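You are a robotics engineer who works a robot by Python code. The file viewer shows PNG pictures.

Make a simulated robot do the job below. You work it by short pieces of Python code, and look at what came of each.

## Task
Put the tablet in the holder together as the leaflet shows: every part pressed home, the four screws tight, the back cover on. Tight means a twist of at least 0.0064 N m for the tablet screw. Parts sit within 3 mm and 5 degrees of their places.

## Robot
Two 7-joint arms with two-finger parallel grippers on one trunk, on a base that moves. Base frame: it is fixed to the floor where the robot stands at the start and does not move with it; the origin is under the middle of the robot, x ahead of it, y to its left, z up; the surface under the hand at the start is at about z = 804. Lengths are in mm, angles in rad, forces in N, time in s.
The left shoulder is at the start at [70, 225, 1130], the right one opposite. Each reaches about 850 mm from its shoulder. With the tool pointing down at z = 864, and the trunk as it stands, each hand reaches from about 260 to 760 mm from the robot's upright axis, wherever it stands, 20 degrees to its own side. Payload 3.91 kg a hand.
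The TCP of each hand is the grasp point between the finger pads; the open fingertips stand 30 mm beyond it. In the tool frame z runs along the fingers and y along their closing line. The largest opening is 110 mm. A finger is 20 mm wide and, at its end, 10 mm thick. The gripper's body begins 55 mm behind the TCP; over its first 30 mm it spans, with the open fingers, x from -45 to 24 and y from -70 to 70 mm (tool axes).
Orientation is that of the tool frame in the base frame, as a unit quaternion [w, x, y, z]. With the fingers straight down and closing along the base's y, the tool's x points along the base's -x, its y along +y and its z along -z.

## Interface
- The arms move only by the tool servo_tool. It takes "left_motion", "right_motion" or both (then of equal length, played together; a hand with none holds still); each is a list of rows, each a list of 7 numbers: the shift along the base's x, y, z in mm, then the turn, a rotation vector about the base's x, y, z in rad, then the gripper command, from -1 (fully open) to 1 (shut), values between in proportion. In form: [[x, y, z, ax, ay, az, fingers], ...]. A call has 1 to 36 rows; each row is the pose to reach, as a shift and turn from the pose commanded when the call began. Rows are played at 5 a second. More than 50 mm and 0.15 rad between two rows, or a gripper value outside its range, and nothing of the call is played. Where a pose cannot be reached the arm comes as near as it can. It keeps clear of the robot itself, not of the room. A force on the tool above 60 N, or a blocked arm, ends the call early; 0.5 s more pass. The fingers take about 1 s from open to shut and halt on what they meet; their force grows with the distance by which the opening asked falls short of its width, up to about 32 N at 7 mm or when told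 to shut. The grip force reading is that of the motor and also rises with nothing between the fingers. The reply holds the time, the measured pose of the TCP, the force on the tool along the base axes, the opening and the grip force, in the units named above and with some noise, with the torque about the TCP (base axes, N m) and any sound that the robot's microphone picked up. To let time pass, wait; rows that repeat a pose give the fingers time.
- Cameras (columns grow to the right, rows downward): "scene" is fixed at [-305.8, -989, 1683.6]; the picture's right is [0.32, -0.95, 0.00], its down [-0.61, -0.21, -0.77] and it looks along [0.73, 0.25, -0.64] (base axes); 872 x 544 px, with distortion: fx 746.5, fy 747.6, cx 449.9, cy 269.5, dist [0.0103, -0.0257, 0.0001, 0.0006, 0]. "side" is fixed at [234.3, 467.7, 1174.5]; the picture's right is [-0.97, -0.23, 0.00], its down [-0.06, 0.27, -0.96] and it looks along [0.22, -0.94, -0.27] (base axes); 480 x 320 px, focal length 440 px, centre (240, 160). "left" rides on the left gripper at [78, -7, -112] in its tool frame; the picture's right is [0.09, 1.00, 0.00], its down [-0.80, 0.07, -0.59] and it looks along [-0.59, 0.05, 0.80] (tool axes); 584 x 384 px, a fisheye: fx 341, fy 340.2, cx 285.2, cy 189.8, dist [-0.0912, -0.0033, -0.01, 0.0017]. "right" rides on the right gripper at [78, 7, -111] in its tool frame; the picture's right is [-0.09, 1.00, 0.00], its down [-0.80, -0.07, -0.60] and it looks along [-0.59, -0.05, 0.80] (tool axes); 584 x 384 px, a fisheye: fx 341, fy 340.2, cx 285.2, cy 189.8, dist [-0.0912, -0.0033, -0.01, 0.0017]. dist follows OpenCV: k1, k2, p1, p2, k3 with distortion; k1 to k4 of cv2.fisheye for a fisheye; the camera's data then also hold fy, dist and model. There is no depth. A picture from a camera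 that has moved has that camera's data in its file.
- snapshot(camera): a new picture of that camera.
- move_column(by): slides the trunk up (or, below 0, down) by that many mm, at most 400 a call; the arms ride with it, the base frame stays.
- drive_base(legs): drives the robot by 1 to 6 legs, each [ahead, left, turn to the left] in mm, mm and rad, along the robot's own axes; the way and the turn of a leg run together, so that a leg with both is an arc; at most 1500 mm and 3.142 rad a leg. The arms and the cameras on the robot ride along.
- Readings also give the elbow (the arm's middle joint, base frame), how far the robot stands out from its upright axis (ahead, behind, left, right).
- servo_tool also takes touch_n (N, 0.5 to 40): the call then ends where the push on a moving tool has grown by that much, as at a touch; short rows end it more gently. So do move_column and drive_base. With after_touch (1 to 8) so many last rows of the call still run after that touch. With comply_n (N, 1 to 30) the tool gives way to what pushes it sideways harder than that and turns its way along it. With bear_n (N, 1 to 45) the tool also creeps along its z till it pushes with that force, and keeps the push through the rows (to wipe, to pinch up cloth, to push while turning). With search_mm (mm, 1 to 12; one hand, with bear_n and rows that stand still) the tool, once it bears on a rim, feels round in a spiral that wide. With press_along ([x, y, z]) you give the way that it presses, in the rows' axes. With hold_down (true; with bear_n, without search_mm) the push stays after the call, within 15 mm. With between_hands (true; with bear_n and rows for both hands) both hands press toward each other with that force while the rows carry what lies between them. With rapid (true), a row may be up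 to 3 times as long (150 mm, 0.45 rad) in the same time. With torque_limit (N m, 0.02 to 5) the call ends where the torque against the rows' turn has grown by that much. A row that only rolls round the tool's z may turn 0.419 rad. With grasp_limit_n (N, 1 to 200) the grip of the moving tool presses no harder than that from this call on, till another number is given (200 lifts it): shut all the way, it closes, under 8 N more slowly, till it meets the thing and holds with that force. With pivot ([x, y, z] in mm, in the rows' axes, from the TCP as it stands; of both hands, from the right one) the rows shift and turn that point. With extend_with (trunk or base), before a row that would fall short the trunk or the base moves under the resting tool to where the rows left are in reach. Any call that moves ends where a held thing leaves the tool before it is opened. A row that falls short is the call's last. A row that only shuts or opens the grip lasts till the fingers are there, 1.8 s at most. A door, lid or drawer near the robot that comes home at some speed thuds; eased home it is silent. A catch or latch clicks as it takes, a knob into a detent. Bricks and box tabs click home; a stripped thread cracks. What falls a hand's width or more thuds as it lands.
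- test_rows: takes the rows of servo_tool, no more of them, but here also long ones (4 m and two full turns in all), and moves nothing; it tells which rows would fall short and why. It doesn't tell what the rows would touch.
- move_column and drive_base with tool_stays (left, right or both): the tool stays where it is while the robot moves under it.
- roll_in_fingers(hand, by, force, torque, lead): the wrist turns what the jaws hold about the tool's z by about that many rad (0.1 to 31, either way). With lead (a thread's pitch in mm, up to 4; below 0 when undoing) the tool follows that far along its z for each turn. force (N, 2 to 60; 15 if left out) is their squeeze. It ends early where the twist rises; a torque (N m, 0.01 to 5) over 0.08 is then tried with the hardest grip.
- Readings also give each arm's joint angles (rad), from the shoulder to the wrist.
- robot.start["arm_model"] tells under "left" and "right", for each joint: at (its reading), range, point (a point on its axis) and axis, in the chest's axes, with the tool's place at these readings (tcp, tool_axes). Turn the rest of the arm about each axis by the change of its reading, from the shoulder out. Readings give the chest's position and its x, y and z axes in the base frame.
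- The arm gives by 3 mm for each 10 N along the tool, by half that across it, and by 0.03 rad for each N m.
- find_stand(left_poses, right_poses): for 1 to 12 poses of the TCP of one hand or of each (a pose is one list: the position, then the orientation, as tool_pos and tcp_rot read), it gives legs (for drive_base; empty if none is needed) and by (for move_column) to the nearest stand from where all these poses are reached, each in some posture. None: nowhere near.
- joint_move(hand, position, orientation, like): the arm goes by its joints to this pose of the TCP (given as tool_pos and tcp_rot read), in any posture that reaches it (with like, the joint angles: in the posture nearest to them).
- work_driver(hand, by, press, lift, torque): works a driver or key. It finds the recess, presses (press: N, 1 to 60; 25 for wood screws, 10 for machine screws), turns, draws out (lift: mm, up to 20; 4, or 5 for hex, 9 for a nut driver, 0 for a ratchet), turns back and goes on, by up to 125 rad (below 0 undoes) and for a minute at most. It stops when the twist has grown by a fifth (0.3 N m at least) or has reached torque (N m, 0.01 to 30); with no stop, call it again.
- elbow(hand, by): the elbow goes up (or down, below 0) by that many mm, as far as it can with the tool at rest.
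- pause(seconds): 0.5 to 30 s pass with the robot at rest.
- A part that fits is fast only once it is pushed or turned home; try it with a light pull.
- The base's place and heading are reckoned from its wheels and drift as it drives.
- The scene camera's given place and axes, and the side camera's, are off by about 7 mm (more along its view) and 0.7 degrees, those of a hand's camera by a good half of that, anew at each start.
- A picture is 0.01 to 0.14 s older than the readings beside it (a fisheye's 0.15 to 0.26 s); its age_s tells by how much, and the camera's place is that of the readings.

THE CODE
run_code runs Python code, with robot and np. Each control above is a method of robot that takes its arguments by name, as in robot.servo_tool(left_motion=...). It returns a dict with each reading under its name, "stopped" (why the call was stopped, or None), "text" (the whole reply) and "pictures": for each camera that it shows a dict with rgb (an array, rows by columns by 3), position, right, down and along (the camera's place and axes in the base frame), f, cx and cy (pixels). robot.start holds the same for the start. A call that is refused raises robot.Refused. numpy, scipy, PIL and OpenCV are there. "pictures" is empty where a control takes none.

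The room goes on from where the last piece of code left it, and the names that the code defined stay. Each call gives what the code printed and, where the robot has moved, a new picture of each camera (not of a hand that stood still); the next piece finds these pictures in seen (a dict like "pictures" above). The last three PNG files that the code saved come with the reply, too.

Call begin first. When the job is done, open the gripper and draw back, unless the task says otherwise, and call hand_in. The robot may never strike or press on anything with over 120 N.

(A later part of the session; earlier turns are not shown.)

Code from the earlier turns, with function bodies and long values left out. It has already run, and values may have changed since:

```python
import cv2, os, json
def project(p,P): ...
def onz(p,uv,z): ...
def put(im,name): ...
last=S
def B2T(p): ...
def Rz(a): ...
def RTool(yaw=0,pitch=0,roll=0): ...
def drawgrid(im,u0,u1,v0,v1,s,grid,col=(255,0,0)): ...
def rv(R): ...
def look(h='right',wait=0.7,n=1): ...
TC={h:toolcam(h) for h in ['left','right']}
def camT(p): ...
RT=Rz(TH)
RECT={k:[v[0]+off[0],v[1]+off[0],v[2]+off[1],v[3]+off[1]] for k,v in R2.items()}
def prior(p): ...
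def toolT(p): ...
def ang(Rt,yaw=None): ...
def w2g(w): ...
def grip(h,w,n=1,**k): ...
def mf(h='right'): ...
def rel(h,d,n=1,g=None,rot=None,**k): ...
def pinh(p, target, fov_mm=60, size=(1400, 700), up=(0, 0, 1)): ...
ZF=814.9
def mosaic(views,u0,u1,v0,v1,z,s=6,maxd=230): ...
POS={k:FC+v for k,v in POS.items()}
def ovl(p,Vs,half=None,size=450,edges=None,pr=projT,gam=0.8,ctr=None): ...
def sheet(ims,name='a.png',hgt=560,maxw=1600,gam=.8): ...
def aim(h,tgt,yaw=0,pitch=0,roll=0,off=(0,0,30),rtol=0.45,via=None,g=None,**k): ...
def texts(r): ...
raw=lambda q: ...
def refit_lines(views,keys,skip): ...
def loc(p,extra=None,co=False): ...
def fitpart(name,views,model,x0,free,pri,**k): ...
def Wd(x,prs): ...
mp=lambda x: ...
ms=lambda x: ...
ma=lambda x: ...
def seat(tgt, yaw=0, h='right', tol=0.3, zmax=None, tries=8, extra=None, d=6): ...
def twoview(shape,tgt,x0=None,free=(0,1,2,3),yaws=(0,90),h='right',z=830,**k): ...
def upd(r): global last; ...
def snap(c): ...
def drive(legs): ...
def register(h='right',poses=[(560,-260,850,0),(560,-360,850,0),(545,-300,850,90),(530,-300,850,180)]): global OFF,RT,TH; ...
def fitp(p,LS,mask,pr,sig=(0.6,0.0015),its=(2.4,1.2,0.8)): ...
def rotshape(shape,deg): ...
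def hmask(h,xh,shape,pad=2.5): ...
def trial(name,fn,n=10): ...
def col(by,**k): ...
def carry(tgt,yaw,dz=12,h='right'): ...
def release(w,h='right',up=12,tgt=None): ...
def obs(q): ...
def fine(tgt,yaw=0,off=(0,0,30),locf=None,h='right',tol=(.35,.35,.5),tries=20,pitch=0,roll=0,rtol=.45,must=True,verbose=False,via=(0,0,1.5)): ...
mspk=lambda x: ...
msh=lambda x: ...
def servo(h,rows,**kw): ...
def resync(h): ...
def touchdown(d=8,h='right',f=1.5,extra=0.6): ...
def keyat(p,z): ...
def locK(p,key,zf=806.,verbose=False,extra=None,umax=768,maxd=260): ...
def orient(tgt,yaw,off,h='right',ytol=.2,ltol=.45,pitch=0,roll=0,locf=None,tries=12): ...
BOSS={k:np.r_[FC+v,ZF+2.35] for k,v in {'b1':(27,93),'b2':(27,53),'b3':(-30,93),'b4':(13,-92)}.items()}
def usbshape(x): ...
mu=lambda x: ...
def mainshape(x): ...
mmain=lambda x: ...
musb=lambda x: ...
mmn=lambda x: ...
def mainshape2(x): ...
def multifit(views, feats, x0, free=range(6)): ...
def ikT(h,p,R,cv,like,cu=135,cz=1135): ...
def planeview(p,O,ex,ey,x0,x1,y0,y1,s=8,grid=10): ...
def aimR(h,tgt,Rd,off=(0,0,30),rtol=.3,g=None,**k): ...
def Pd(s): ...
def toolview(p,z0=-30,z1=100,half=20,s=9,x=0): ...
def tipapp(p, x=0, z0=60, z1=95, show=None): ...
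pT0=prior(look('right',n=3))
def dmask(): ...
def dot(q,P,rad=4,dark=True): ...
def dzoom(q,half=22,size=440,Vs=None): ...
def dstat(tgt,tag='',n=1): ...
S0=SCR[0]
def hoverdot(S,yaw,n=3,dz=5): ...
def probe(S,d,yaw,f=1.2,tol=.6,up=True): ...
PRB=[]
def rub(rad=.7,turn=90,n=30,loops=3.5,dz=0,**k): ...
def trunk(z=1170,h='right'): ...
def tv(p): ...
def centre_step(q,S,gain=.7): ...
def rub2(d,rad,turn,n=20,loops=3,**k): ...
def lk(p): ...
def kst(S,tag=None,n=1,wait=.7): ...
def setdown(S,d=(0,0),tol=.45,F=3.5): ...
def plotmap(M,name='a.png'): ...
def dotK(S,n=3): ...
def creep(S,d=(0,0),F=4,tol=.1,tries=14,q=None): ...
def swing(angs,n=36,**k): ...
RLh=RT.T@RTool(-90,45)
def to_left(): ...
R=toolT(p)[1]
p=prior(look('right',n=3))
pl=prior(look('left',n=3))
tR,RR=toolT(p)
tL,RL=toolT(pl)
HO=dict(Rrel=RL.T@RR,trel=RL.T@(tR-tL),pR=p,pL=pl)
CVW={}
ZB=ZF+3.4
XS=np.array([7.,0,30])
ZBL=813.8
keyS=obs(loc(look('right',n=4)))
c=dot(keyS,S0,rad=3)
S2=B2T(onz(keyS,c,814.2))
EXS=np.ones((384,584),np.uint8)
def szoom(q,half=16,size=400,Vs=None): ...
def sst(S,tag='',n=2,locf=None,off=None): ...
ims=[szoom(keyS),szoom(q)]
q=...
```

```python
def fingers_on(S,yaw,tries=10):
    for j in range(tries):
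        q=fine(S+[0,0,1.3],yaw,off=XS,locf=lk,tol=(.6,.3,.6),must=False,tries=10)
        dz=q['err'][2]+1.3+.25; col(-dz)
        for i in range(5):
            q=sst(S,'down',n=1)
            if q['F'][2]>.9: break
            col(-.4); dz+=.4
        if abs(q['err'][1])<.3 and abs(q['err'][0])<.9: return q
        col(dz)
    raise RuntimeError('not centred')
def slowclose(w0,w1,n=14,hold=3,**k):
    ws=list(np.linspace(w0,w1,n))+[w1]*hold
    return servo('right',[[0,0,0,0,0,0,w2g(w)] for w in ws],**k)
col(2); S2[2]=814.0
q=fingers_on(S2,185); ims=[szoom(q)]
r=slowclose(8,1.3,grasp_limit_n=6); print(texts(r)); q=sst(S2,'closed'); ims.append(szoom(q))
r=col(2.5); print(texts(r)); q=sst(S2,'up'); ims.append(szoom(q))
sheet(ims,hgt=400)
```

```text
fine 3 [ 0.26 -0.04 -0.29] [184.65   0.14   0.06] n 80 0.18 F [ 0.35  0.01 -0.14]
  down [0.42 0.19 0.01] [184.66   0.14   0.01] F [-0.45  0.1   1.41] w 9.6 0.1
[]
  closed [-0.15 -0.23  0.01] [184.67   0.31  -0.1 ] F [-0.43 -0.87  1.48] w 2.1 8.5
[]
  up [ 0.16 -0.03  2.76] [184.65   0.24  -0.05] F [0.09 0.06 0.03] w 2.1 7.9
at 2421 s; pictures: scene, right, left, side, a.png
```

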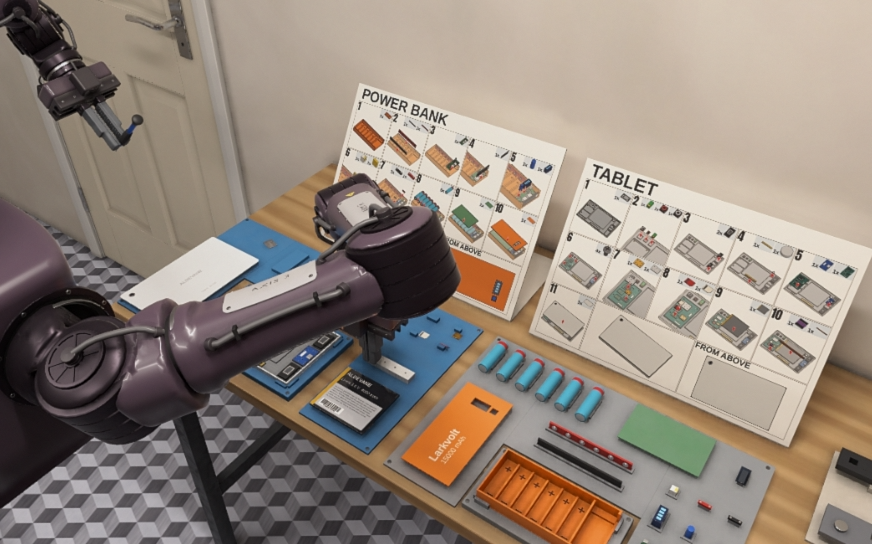

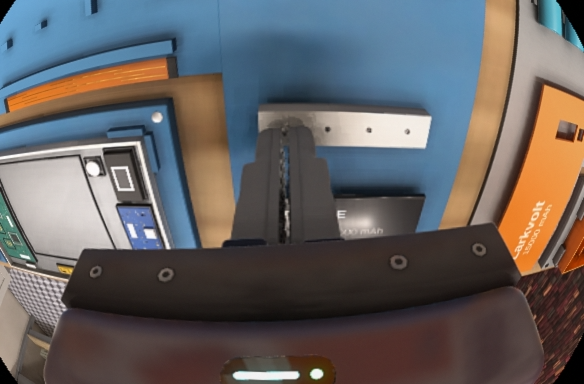

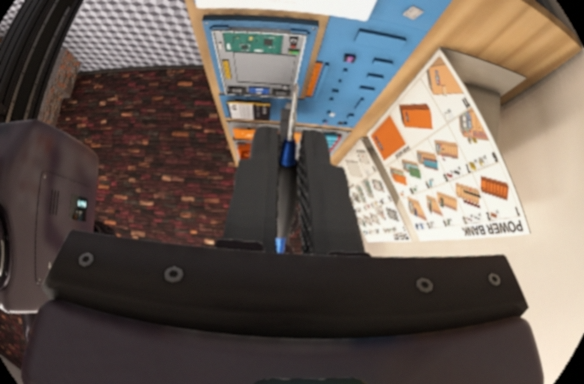

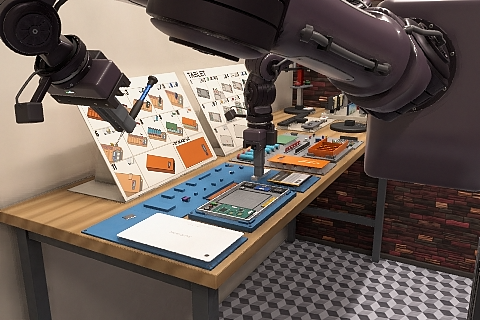

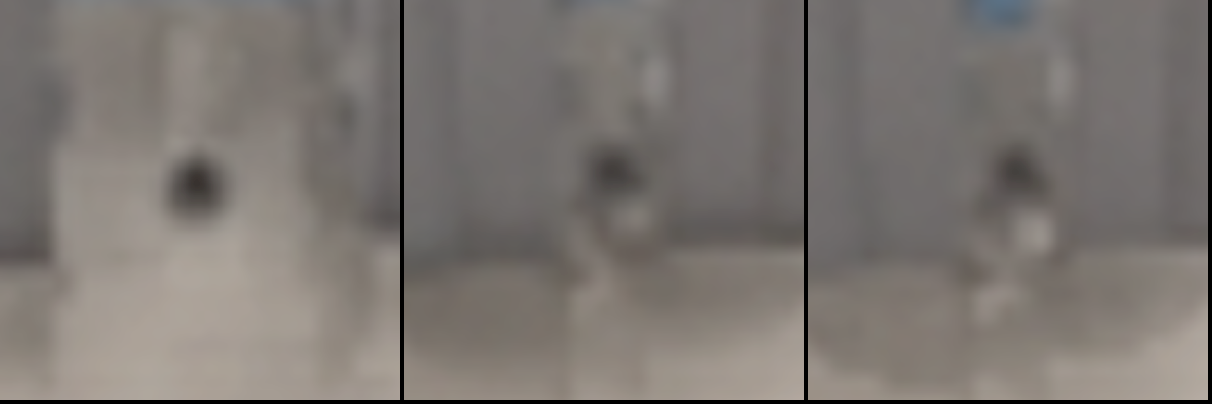

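```python
r=col(5); print(texts(r)); q=sst(S2,'up',n=4); ims=[szoom(q)]
r=col(8); print(texts(r)); q=sst(S2,'up',n=4); ims.append(szoom(q))
rel('right',(0,-10,0),n=2); q=sst(S2,'side',n=4); ims.append(szoom(q))
sheet(ims,hgt=500)
```

```text
[]
  up [-0.15 -0.13  7.43] [184.65   0.05  -0.03] F [-0.27  0.28 -0.14] w 2.1 8.1
[]
  up [ 0.26  0.17 15.07] [184.66  -0.3   -0.01] F [-0.23  0.1   0.18] w 2.1 8.2
  side [  0.61 -11.31  16.22] [184.66  -0.11   0.02] F [-0.21 -0.21 -0.06] w 2.1 8.7
at 2426 s; pictures: scene, right, left, side, a.png
```

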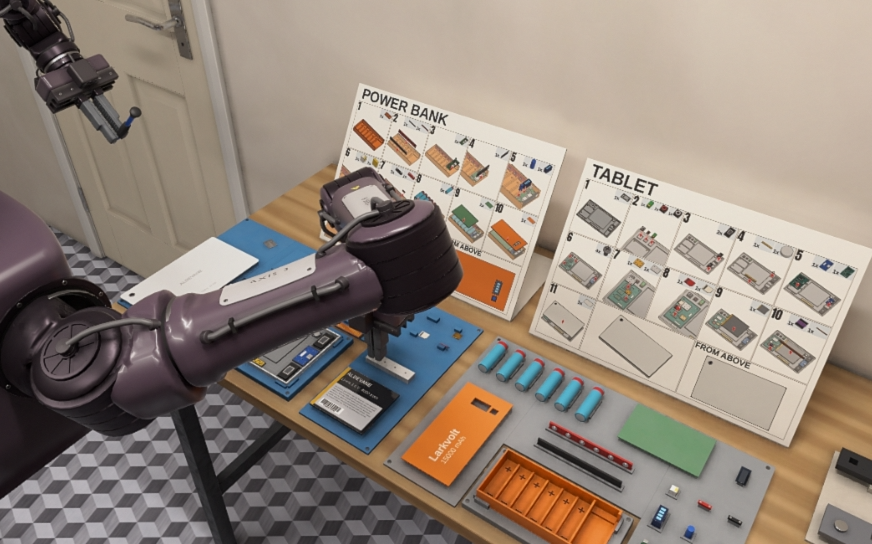

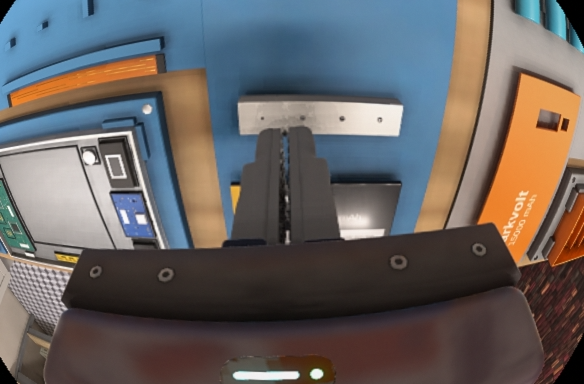

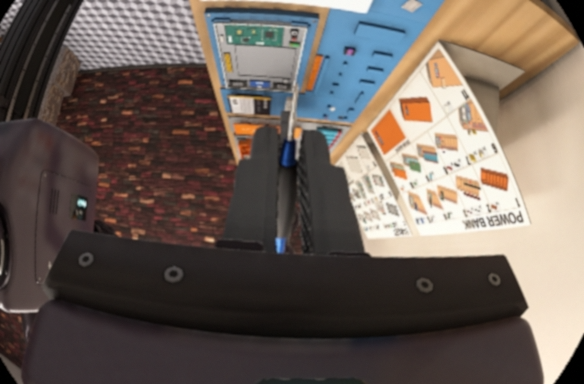

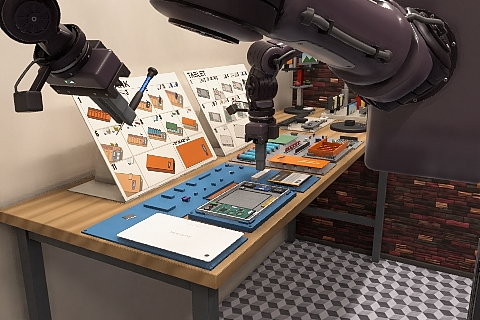

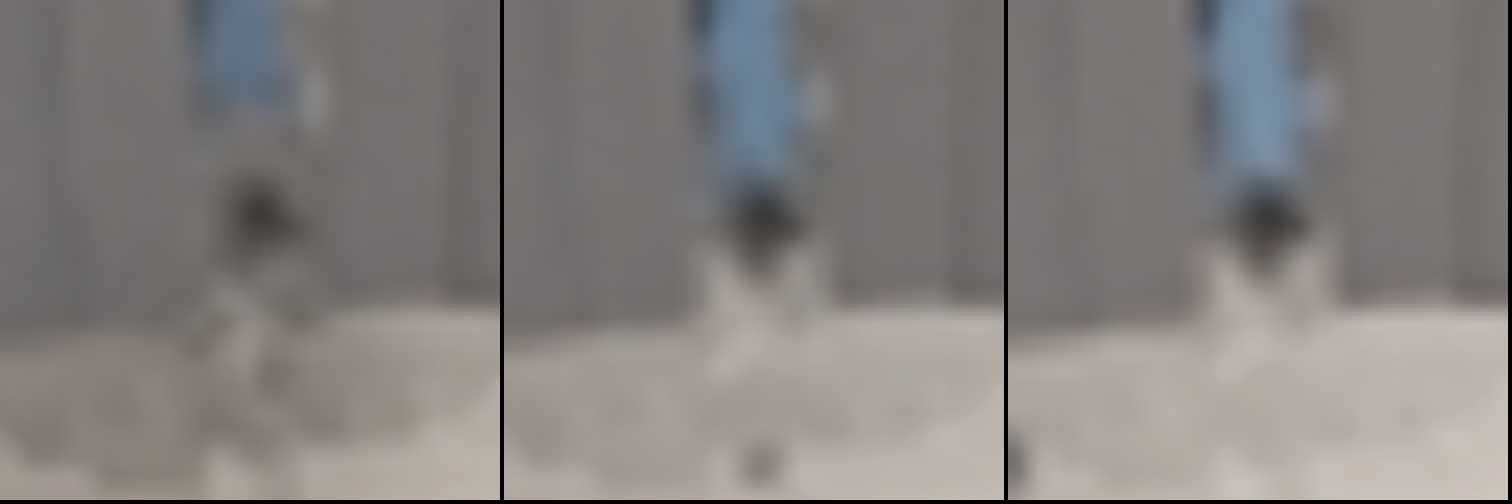

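```python
pS0=q
aim('right',(590,-480,900),150); aim('right',(570,-480,1000),90,0)
cv=B2T(last['chest position'])[1]
aim('left',(560,-60,1030),-90,0); aim('left',(560,-60,1030),-180,0); aim('left',(560,-150,1000),-270,0)
aim('left',(560,-310,985),-270,-58); pl=prior(look('left')); tL,RL=toolT(pl); print(tL,last['left_joint angles'],last['left_grip_width'])
Pt=tL+RL@[62,-8,-52]; RS=RT.T@RTool(90,52); XH=np.array([6.,0,31])
aimR('right',Pt-RS[:,2]*70,RS,off=XH); obs(prior(look('right')))
aimR('right',Pt-RS[:,2]*20,RS,off=XH,step=10,touch_n=2); obs(prior(look('right'))); print(last['right_grip_width'],last['right_joint angles'])
```

```text
[ 561.56 -286.52 1002.33] [1.932, 0.901, -2.03, 2.084, -0.304, 0.417, -1.709] 8.8
2.1 [2.155, 0.972, -1.836, 2.032, -0.623, 0.672, 1.557]
at 2448 s; pictures: scene, right, left, side
```

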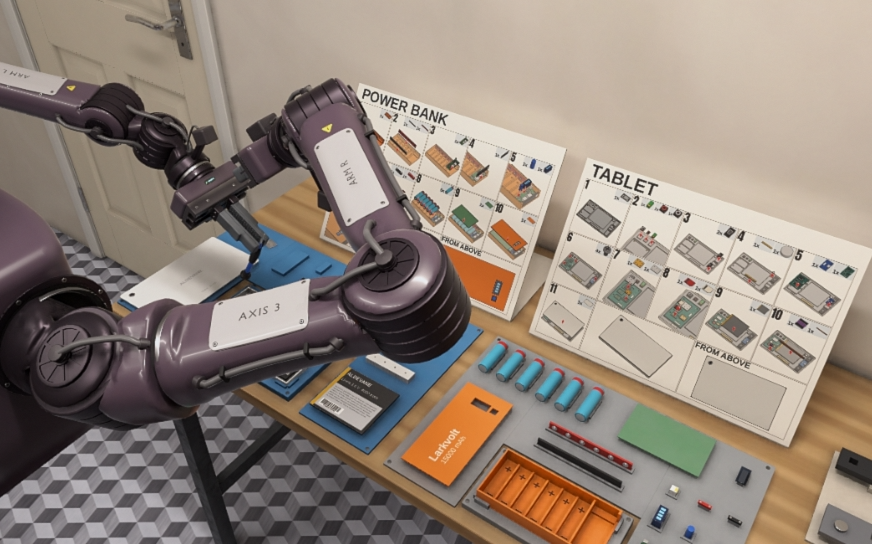

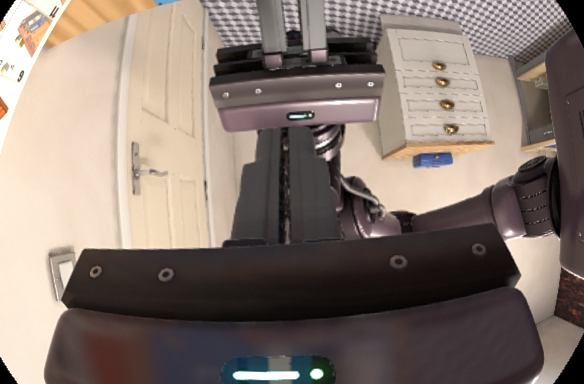

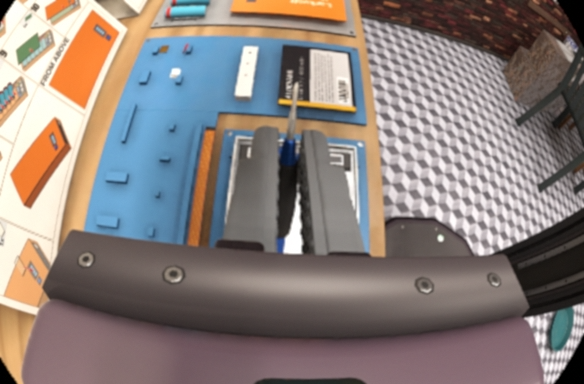

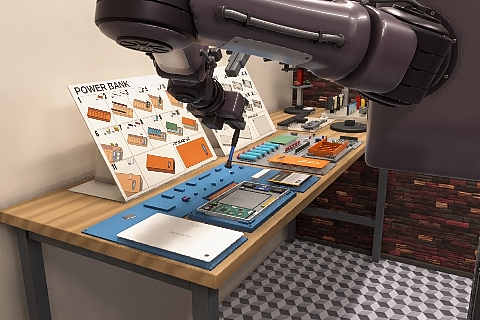

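```python
ims=[]; SCV=[]
for a in [0,-80]:
    aimR('right',Pt+RS[:,2]*3,RS@Rz(np.radians(a)),off=XH,step=6,touch_n=3 if a==0 else None) if a==0 else aimR('right',Pt+RS[:,2]*3,RS@Rz(np.radians(a)),off=XH)
    pr_=obs(prior(look('right'))); pl=prior(look('left',n=6)); t,R=toolT(pr_); SCV.append((pr_,pl))
    ex=R[:,1] if a==0 else R[:,0]
    ims.append(planeview(pl,t+R@[6 if a==0 else 0,0,0],ex,R[:,2],-9 if a==0 else -3,9 if a==0 else 15,24,38,s=42,grid=1))
sheet(ims,hgt=588,gam=1,maxw=1700); print(last['right_grip_width'])
```

```text
2.1
at 2455 s; pictures: scene, right, side, a.png
```

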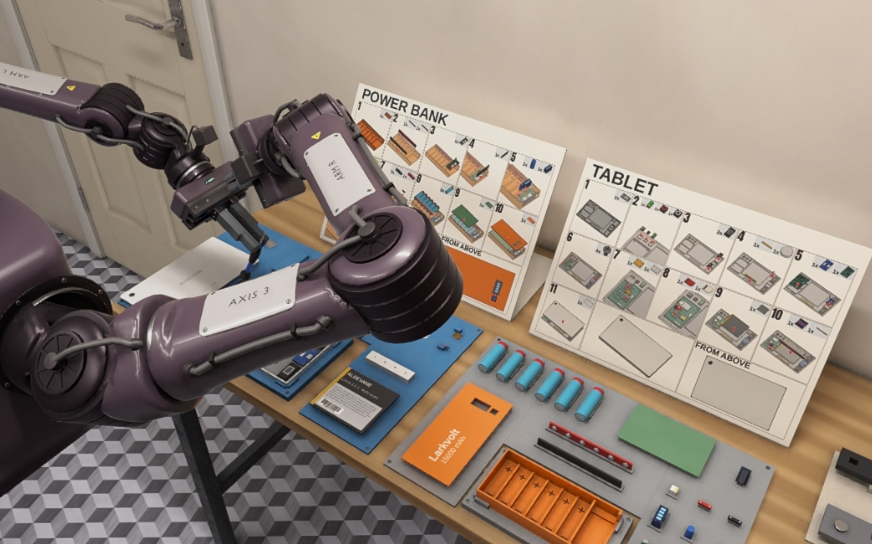

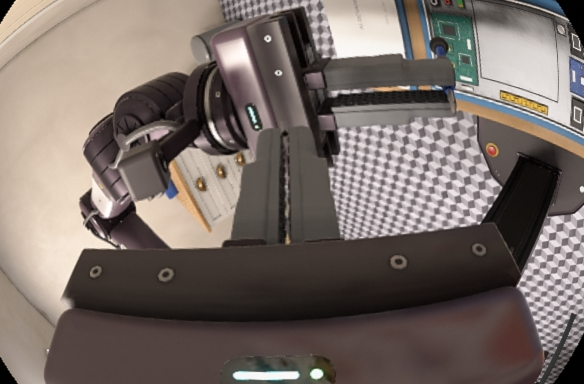

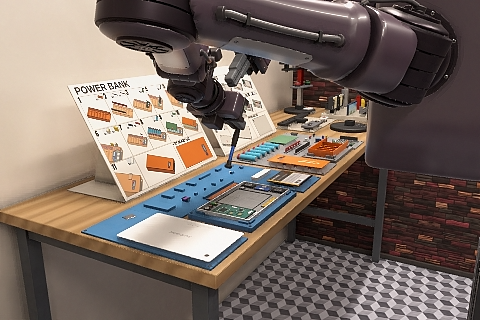

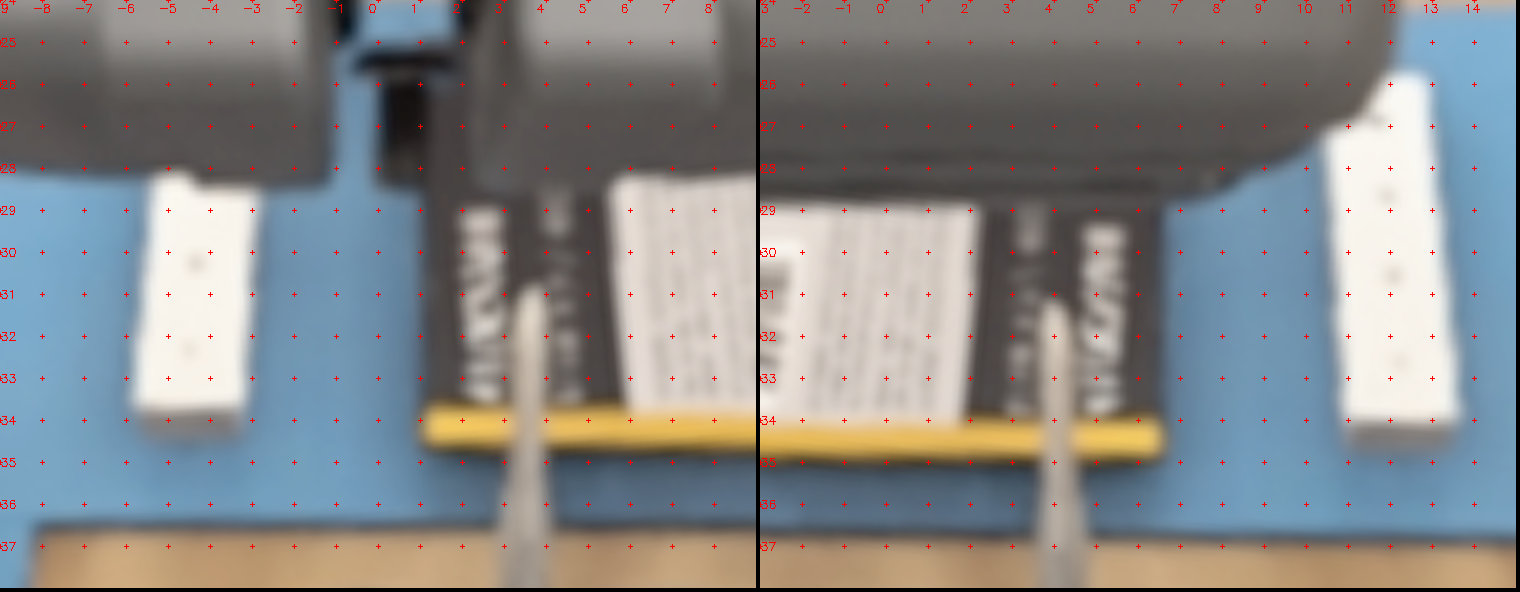

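```python
aimR('right',Pt+RS[:,2]*3,RS,off=XH); aimR('right',Pt-RS[:,2]*80,RS,off=XH,step=15)
aim('left',(560,-120,1030),-270,0); aim('left',(560,-20,1030),-180,0); aim('left',(560,60,1030),-90,0)
aim('right',(570,-400,1000),90,0); aim('right',(560,-300,880),150,0)
print({k:np.round(v,1) for k,v in POS.items()}); print(BOSS); print({k:np.round(v,1) for k,v in RECT.items()})
MV=[]
for a in [(545,-262,835,180),(540,-275,835,250)]:
    aim('right',a[:3],a[3]); MV.append(obs(loc(look('right',n=3)))); print(MV[-1]['n'],last['right_grip_width'])
put(drawgrid(mosaic(MV,485,610,-275,-198,ZF+3.4,s=10),485,610,-275,-198,10,5)[:,:],'a.png')
```

```text
{'bat': array([ 551.3, -315. ]), 'cam1': array([ 590.3, -217. ]), 'cam2': array([ 591.3, -234. ]), 'green': array([ 593.3, -250. ]), 'motor': array([ 589.3, -375. ]), 'spkA': array([ 583.3, -395. ]), 'spkB': array([ 503.3, -395. ]), 'ant': array([ 491.3, -321. ]), 'main': array([ 535.3, -234. ]), 'usb': array([ 543.3, -394. ])}
{'b1': array([ 570.27, -214.03,  817.25]), 'b2': array([ 570.27, -254.03,  817.25]), 'b3': array([ 513.27, -214.03,  817.25]), 'b4': array([ 556.27, -399.03,  817.25])}
{'bat': array([ 505.5,  597.1, -365.9, -264.2]), 'cam1': array([ 584.4,  596.1, -222.9, -211.2]), 'cam2': array([ 586.9,  595.6, -238.5, -229.7]), 'green': array([ 585.4,  601.1, -254.4, -245.7]), 'motor': array([ 583.5,  595.2, -380.9, -369.2]), 'spkA': array([ 566.4,  600.2, -404.9, -385.2]), 'spkB': array([ 486.4,  520.2, -404.8, -385.1]), 'ant': array([ 486.4,  496.2, -352.8, -289.2]), 'main': array([ 492.8,  575.8, -259.7, -207.9]), 'usb': array([ 522.8,  561.5, -406.1, -382.4])}
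141 2.1
96 2.1
at 2477 s; pictures: scene, right, left, side, a.png
```

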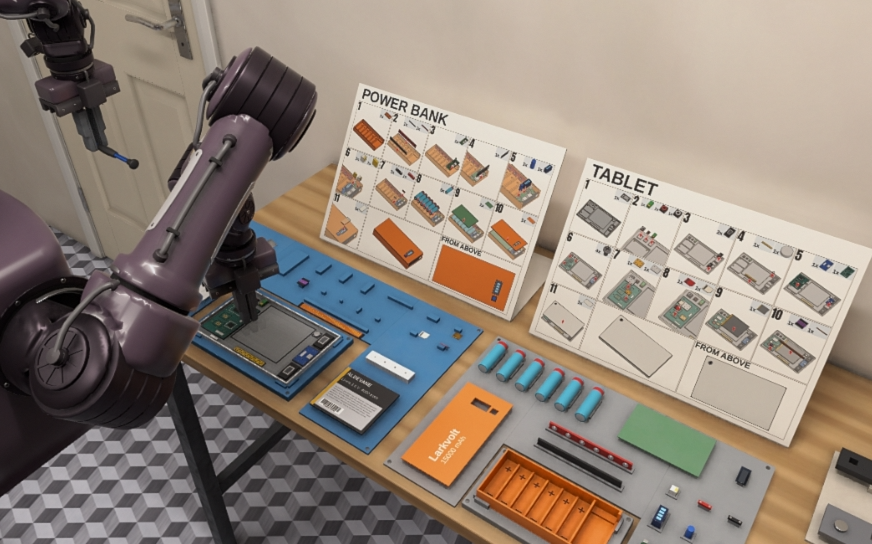

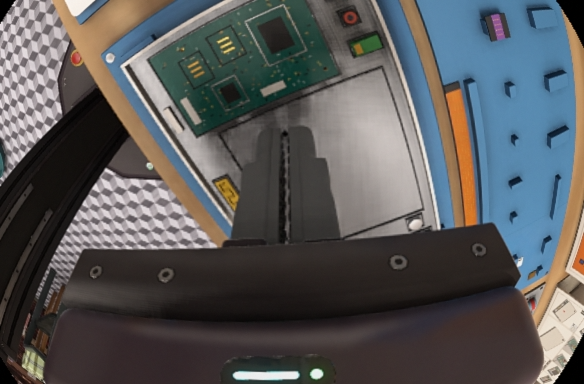

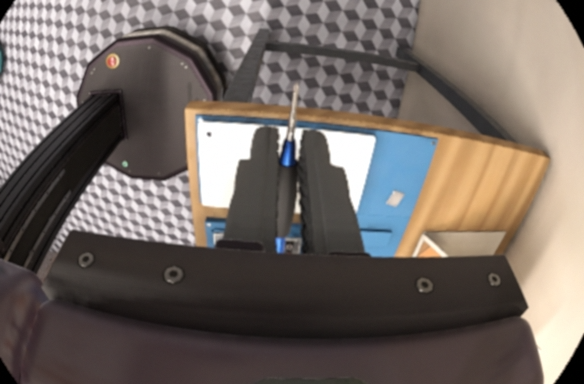

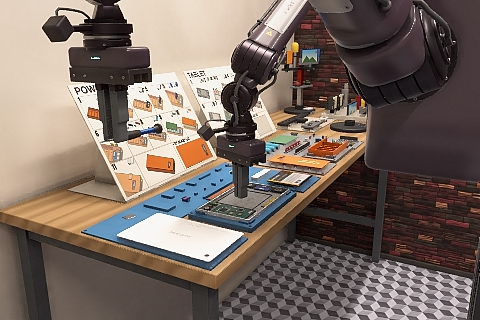

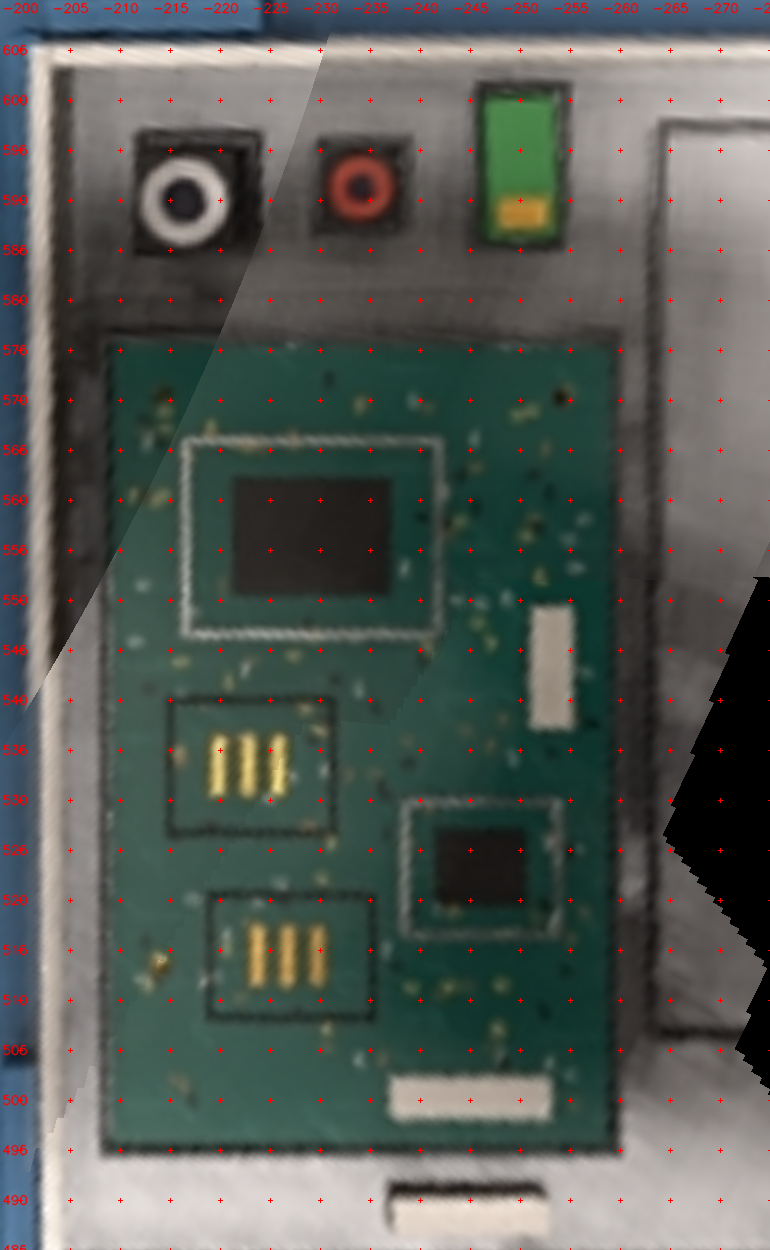

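```python
ZB=ZF+3.45
def lk(p): return locK(p,keyS,zf=ZK,extra=EXS,maxd=KD)
def holekey(H,yaw,dz=5,back=6):
    global keyS,ZK,KD,EXS
    xd=(RT.T@RTool(yaw))[:,0]
    aim('right',H+[0,0,dz+6]-xd*back,yaw,off=XS); obs(loc(look('right')))
    orient(H+[0,0,dz]-xd*back,yaw,XS,ytol=1,ltol=.3,locf=lambda p:loc(p))
    keyS=obs(loc(look('right',n=5))); ZK=816.5; KD=215; EXS=np.ones((384,584),np.uint8); cv2.circle(EXS,tuple(int(x) for x in project(TC['right'],XS)),8,0,-1)
    c=dot(keyS,H,rad=2.2); P=B2T(onz(keyS,c,H[2]-.15)) if c is not None else None; print('hole seen at',None if P is None else P-H,keyS['n'])
    return P
XS=np.array([7.2,-0.2,30]); H2=np.array([570.27,-254.03,ZB])
P=holekey(H2,252)
put(ovl(keyS,[np.array([H2+[.9*np.cos(a),.9*np.sin(a),0] for a in np.arange(8)*np.pi/4])],22,600),'a.png')
```

```text
orient 2 [ 0.28 -0.02 -0.  ]
hole seen at None 80
at 2482 s; pictures: scene, right, side, a.png
```

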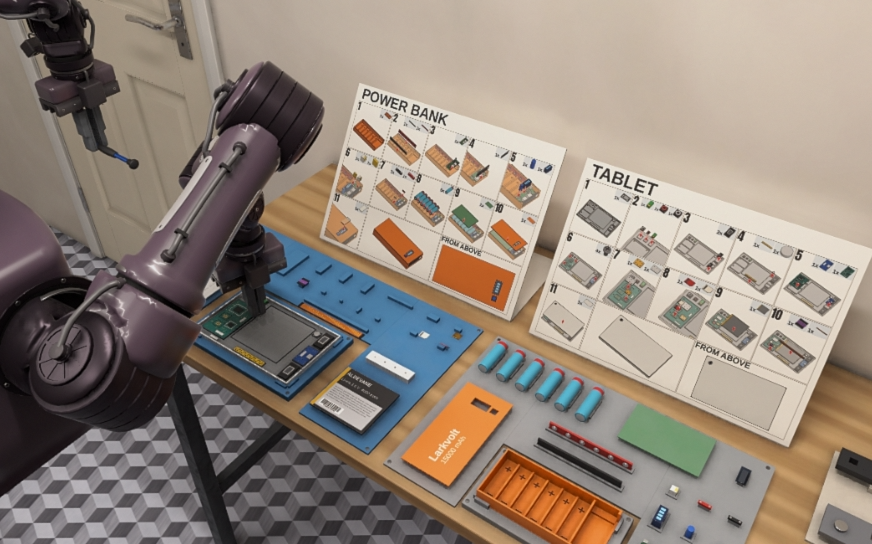

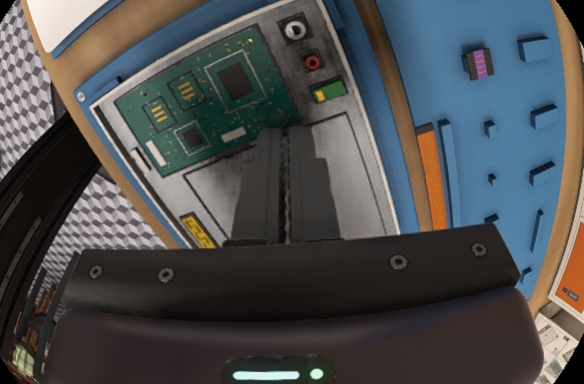

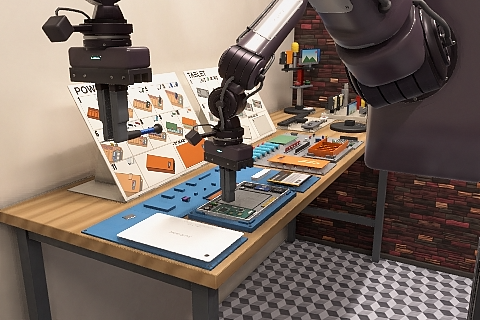

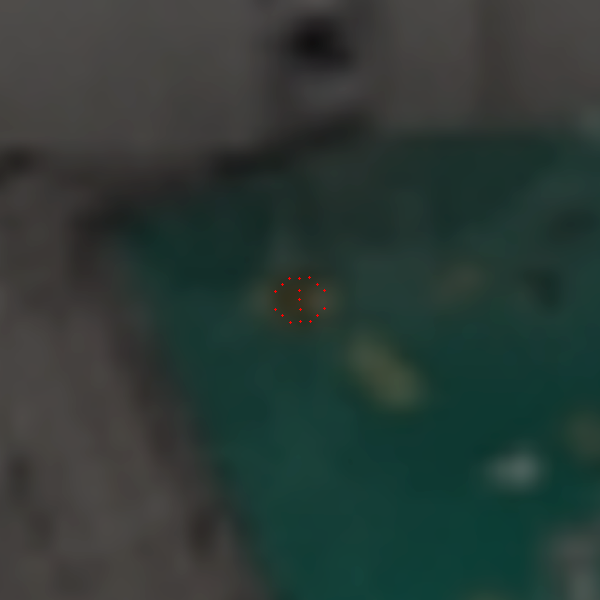

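```python
def land(H,yaw,tol=.2,tries=15,hov=1.2,F=.8,htol=.35):
    for j in range(tries):
        for i in range(12):
            aim('right',H+[0,0,hov+.3],yaw,off=XS,via=np.array([0,0,1.5])); q=obs(lk(look('right'))); t,R=toolT(q); e=t+R@XS-H
            if np.hypot(*e[:2])<htol and e[2]>.4: break
        else: continue
        dz=e[2]+.2; col(-dz)
        for i in range(5):
            q=sst(H,'down',n=1)
            if q['F'][2]>F or np.hypot(*q['err'][:2])>tol*2: break
            col(-.4); dz+=.4
        if np.hypot(*q['err'][:2])<tol and q['F'][2]>F*.6: return q
        col(dz)
    raise RuntimeError('not centred')
q=land(H2,252); put(szoom(q,20,500),'a.png')
```

```text
down [-0.15 -0.12 -0.06] [252.04   0.18   0.28] F [-0.45 -0.74  0.55] w 2.1 8.3
  down [-0.15 -0.12 -0.02] [252.02   0.19   0.28] F [-0.63 -0.3   0.12] w 2.1 8.6
  down [-0.45 -0.16 -0.21] [252.     0.21   0.29] F [0.97 0.21 1.78] w 2.1 8.3
  down [ 0.05 -0.2  -0.18] [252.08   0.18   0.28] F [ 0.13 -0.59  0.37] w 2.1 8.1
  down [ 0.01 -0.16 -0.19] [252.09   0.17   0.28] F [-0.02  0.08  0.48] w 2.1 8.5
  down [ 0.02 -0.16 -0.2 ] [252.07   0.17   0.28] F [-0.51 -1.26  2.22] w 2.1 8.0
at 2495 s; pictures: scene, right, side, a.png
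```

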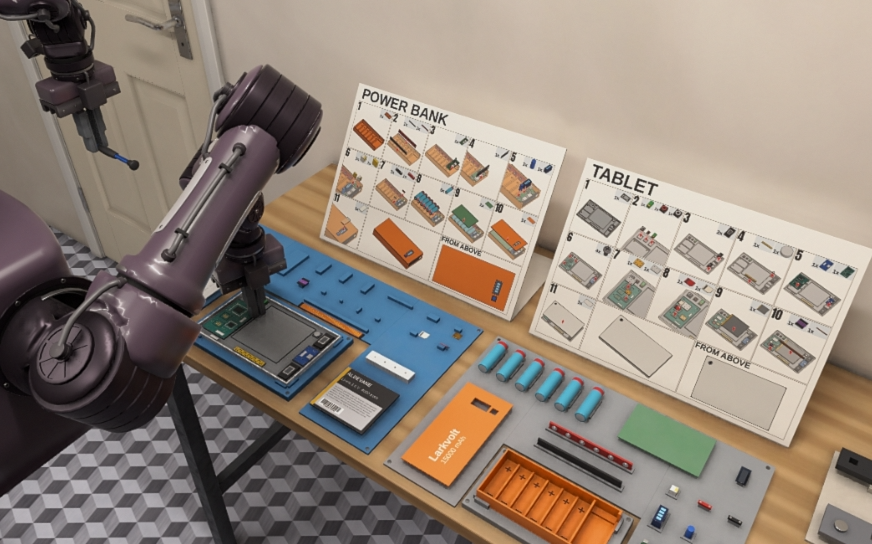

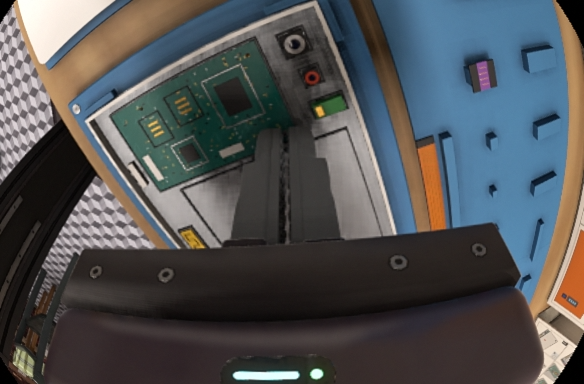

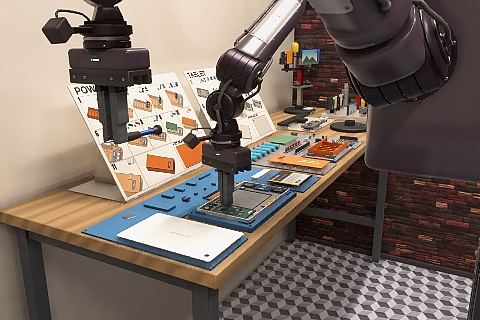

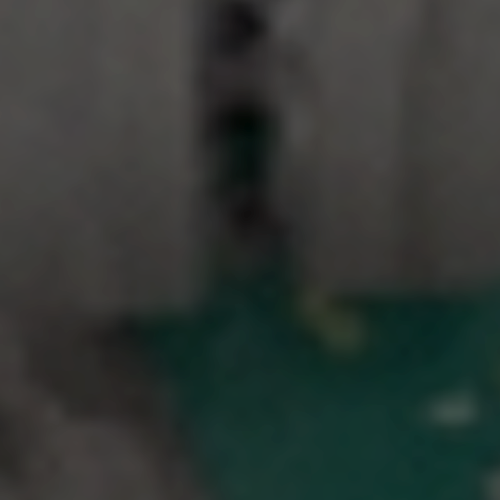

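```python
r=slowclose(1.7,7,n=8,hold=2); print(texts(r)); q=sst(H2,'open',n=4); ims=[szoom(q,20,500)]
r=col(6); print(texts(r)); q=sst(H2,'up',n=4); ims.append(szoom(q,20,500))
sheet(ims,hgt=500,gam=.6)
```

```text
[]
  open [-0.9  -0.26  0.15] [252.1    0.11  -0.49] F [-1.32 -0.53  2.38] w 7.0 0.1
[]
  up [-1.09  0.05  5.81] [252.1   0.1  -0.4] F [0.01 0.13 0.15] w 7.0 0.1
at 2500 s; pictures: scene, right, left, side, a.png
```

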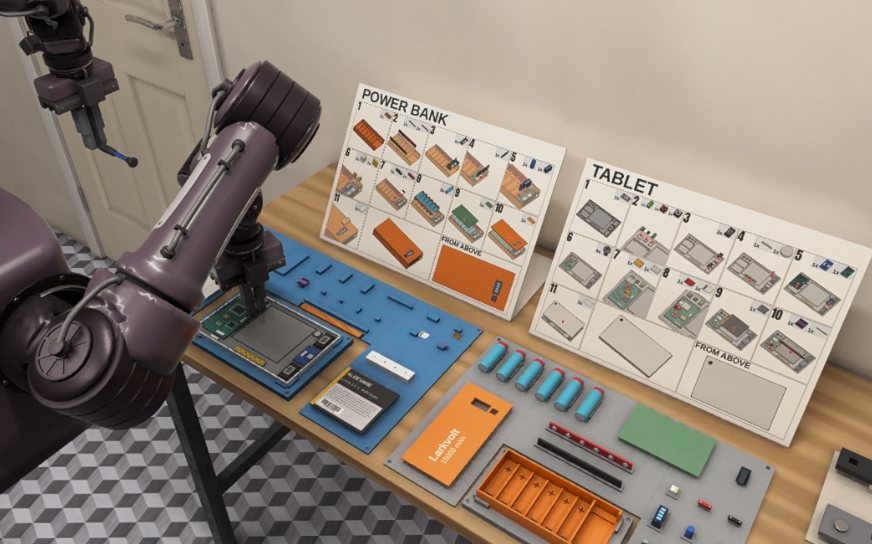

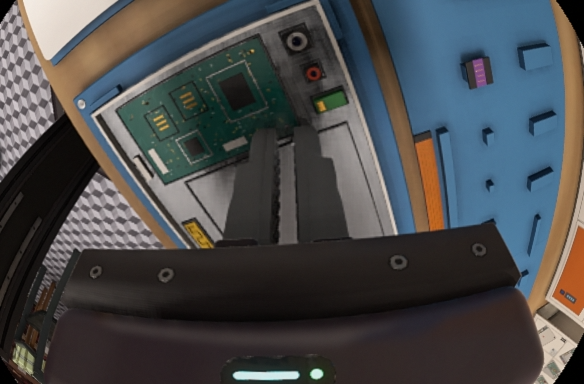

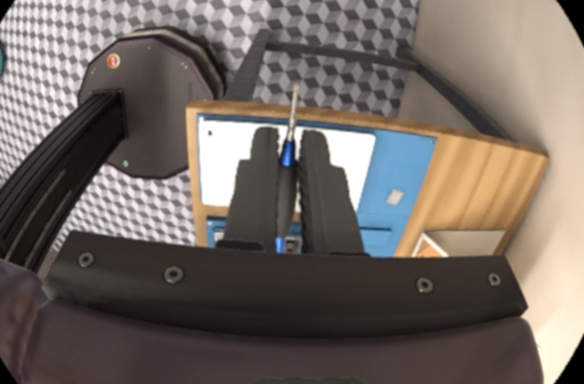

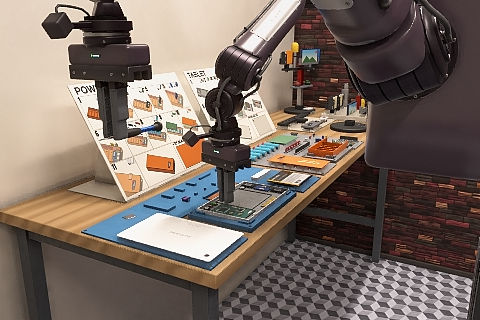

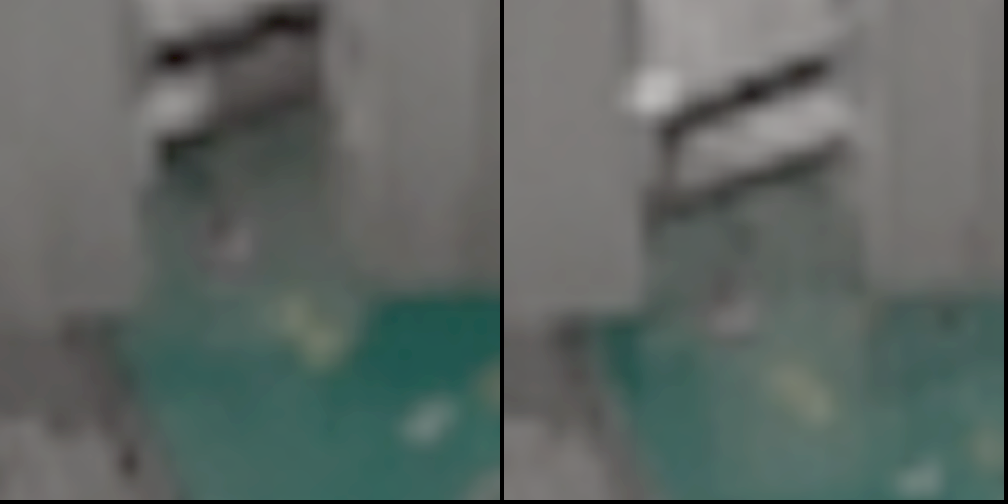

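```python
rel('right',(0,0,30),n=2); aim('right',(560,-260,880),90,0,g=-1.)
aim('right',(570,-182,834),90,48); q=obs(loc(look('right',n=8))); CVW['b2']=q; print(camT(q)[0],q['n'])
def sideview(q,H,w=6,s=70):
    d=H-camT(q)[0]; d[2]=0; d/=np.linalg.norm(d); ex=np.cross(d,[0,0,1])
    return planeview(q,H,ex,np.array([0,0,-1.]),-w,w,-6,3,s=s,grid=1)
put(sideview(q,H2),'a.png')
```

```text
[ 563.37 -336.88  869.94] 64
at 2508 s; pictures: scene, right, side, a.png
```

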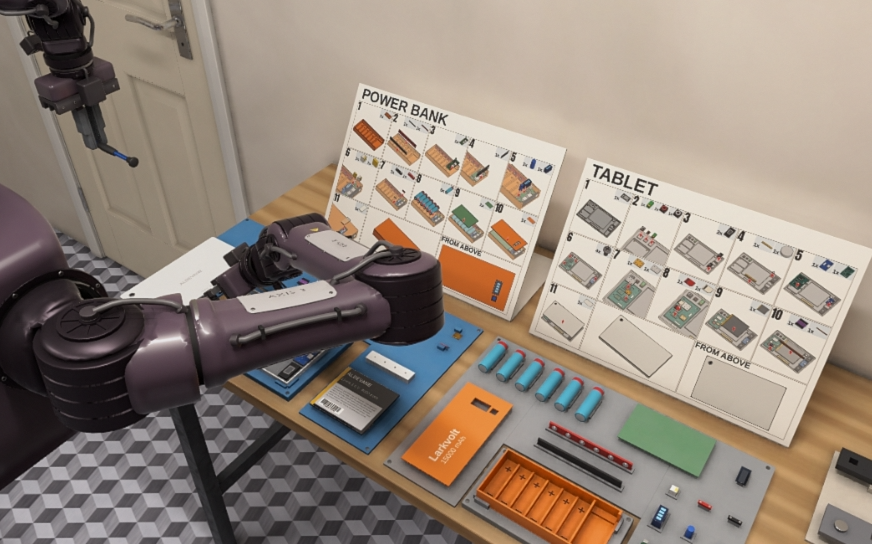

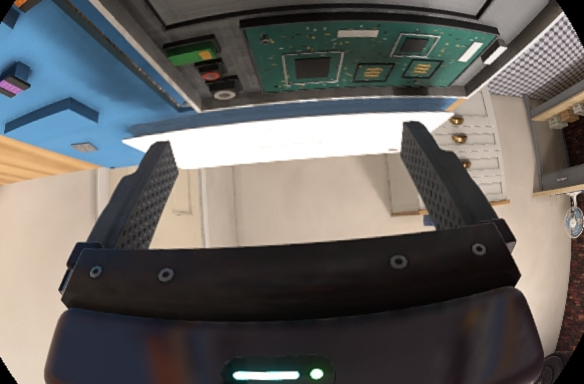

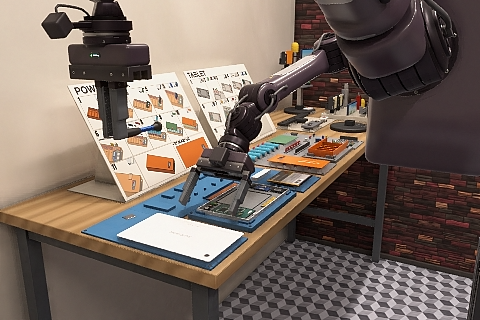

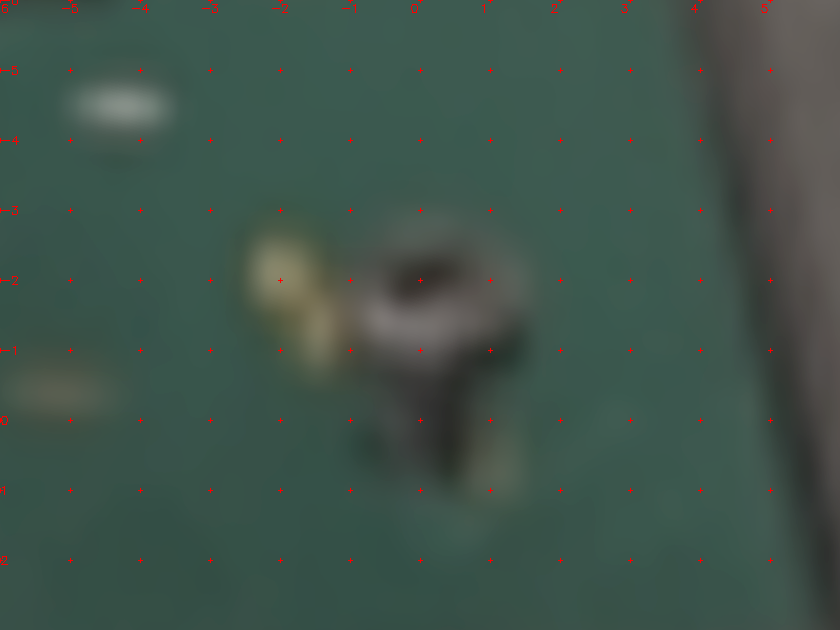

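```python
def bluepos(p):
    s=10; zs=-20+(np.arange(90*s)+.5)/s; ys=-9+(np.arange(18*s)+.5)/s
    Z,Y=np.meshgrid(zs,ys); uv=project(TC['right'],np.stack([Z*0,Y,Z],-1)).astype(np.float32)
    im=cv2.remap(p['rgb'].astype(np.float32),uv[...,0],uv[...,1],cv2.INTER_CUBIC); b=(im[...,2]-im[...,0])/(im.sum(2)/3+25)
    a=b[:,(zs>-18)&(zs<-8)].mean(1); w=np.clip(a-.5*a.max(),0,None); y0=w@ys/w.sum()
    pr=b[np.abs(ys-y0)<1.5].mean(0); ref=np.median(pr[zs<-8]); k=np.where((pr<ref*.5)&(zs>-8))[0][0]
    sel=(zs>zs[k]+42)&(zs<zs[k]+58); c=b[:,sel]; c=np.clip(c-.55*c[np.abs(ys-y0)<2.5].max(),0,None)*(np.abs(ys-y0)<4)[:,None]
    return np.array([zs[k],y0,c.sum(0)@zs[sel]/c.sum(),c.sum(1)@ys/c.sum()])
print(bluepos(pT0),bluepos(HO['pR']),bluepos(PRB[0]['raw']))
def from_left():
    cv=B2T(last['chest position'])[1]
    aim('right',(580,cv-150,1020),90,0,g=w2g(34))
    aim('left',(570,cv+200,1000),-90,0); aimR('left',np.array([580,cv+40,1000.]),RLh,off=(0,0,0)); pl=prior(look('left')); pl2=prior(look('left'))
    tL=(toolT(pl)[0]+toolT(pl2)[0])/2; RL=toolT(pl)[1]; tR=tL+RL@HO['trel']; RR=RL@HO['Rrel']
    aimR('right',tR-RR[:,2]*130,RR,off=(0,0,0)); obs(prior(look('right')))
    aimR('right',tR-RR[:,2]*40,RR,off=(0,0,0),step=15); obs(prior(look('right')))
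    aimR('right',tR-RR[:,2]*5,RR,off=(0,0,0),step=8,touch_n=3); p=obs(prior(look('right',n=2))); print(bluepos(p),mf('right'))
    return p,tR,RR
aim('right',(565,-260,900),90,0)
p,tR,RR=from_left(); put(toolview(p),'a.png')
```

```text
[ 2.15 -0.65 51.47 -0.17] [ 1.75  0.14 50.6   0.36] [ 2.05 -0.26 51.88 -0.88]
[11.05 -0.   59.4   0.78] [-0.08 -0.19  0.1 ]
at 2526 s; pictures: scene, right, left, side, a.png
```

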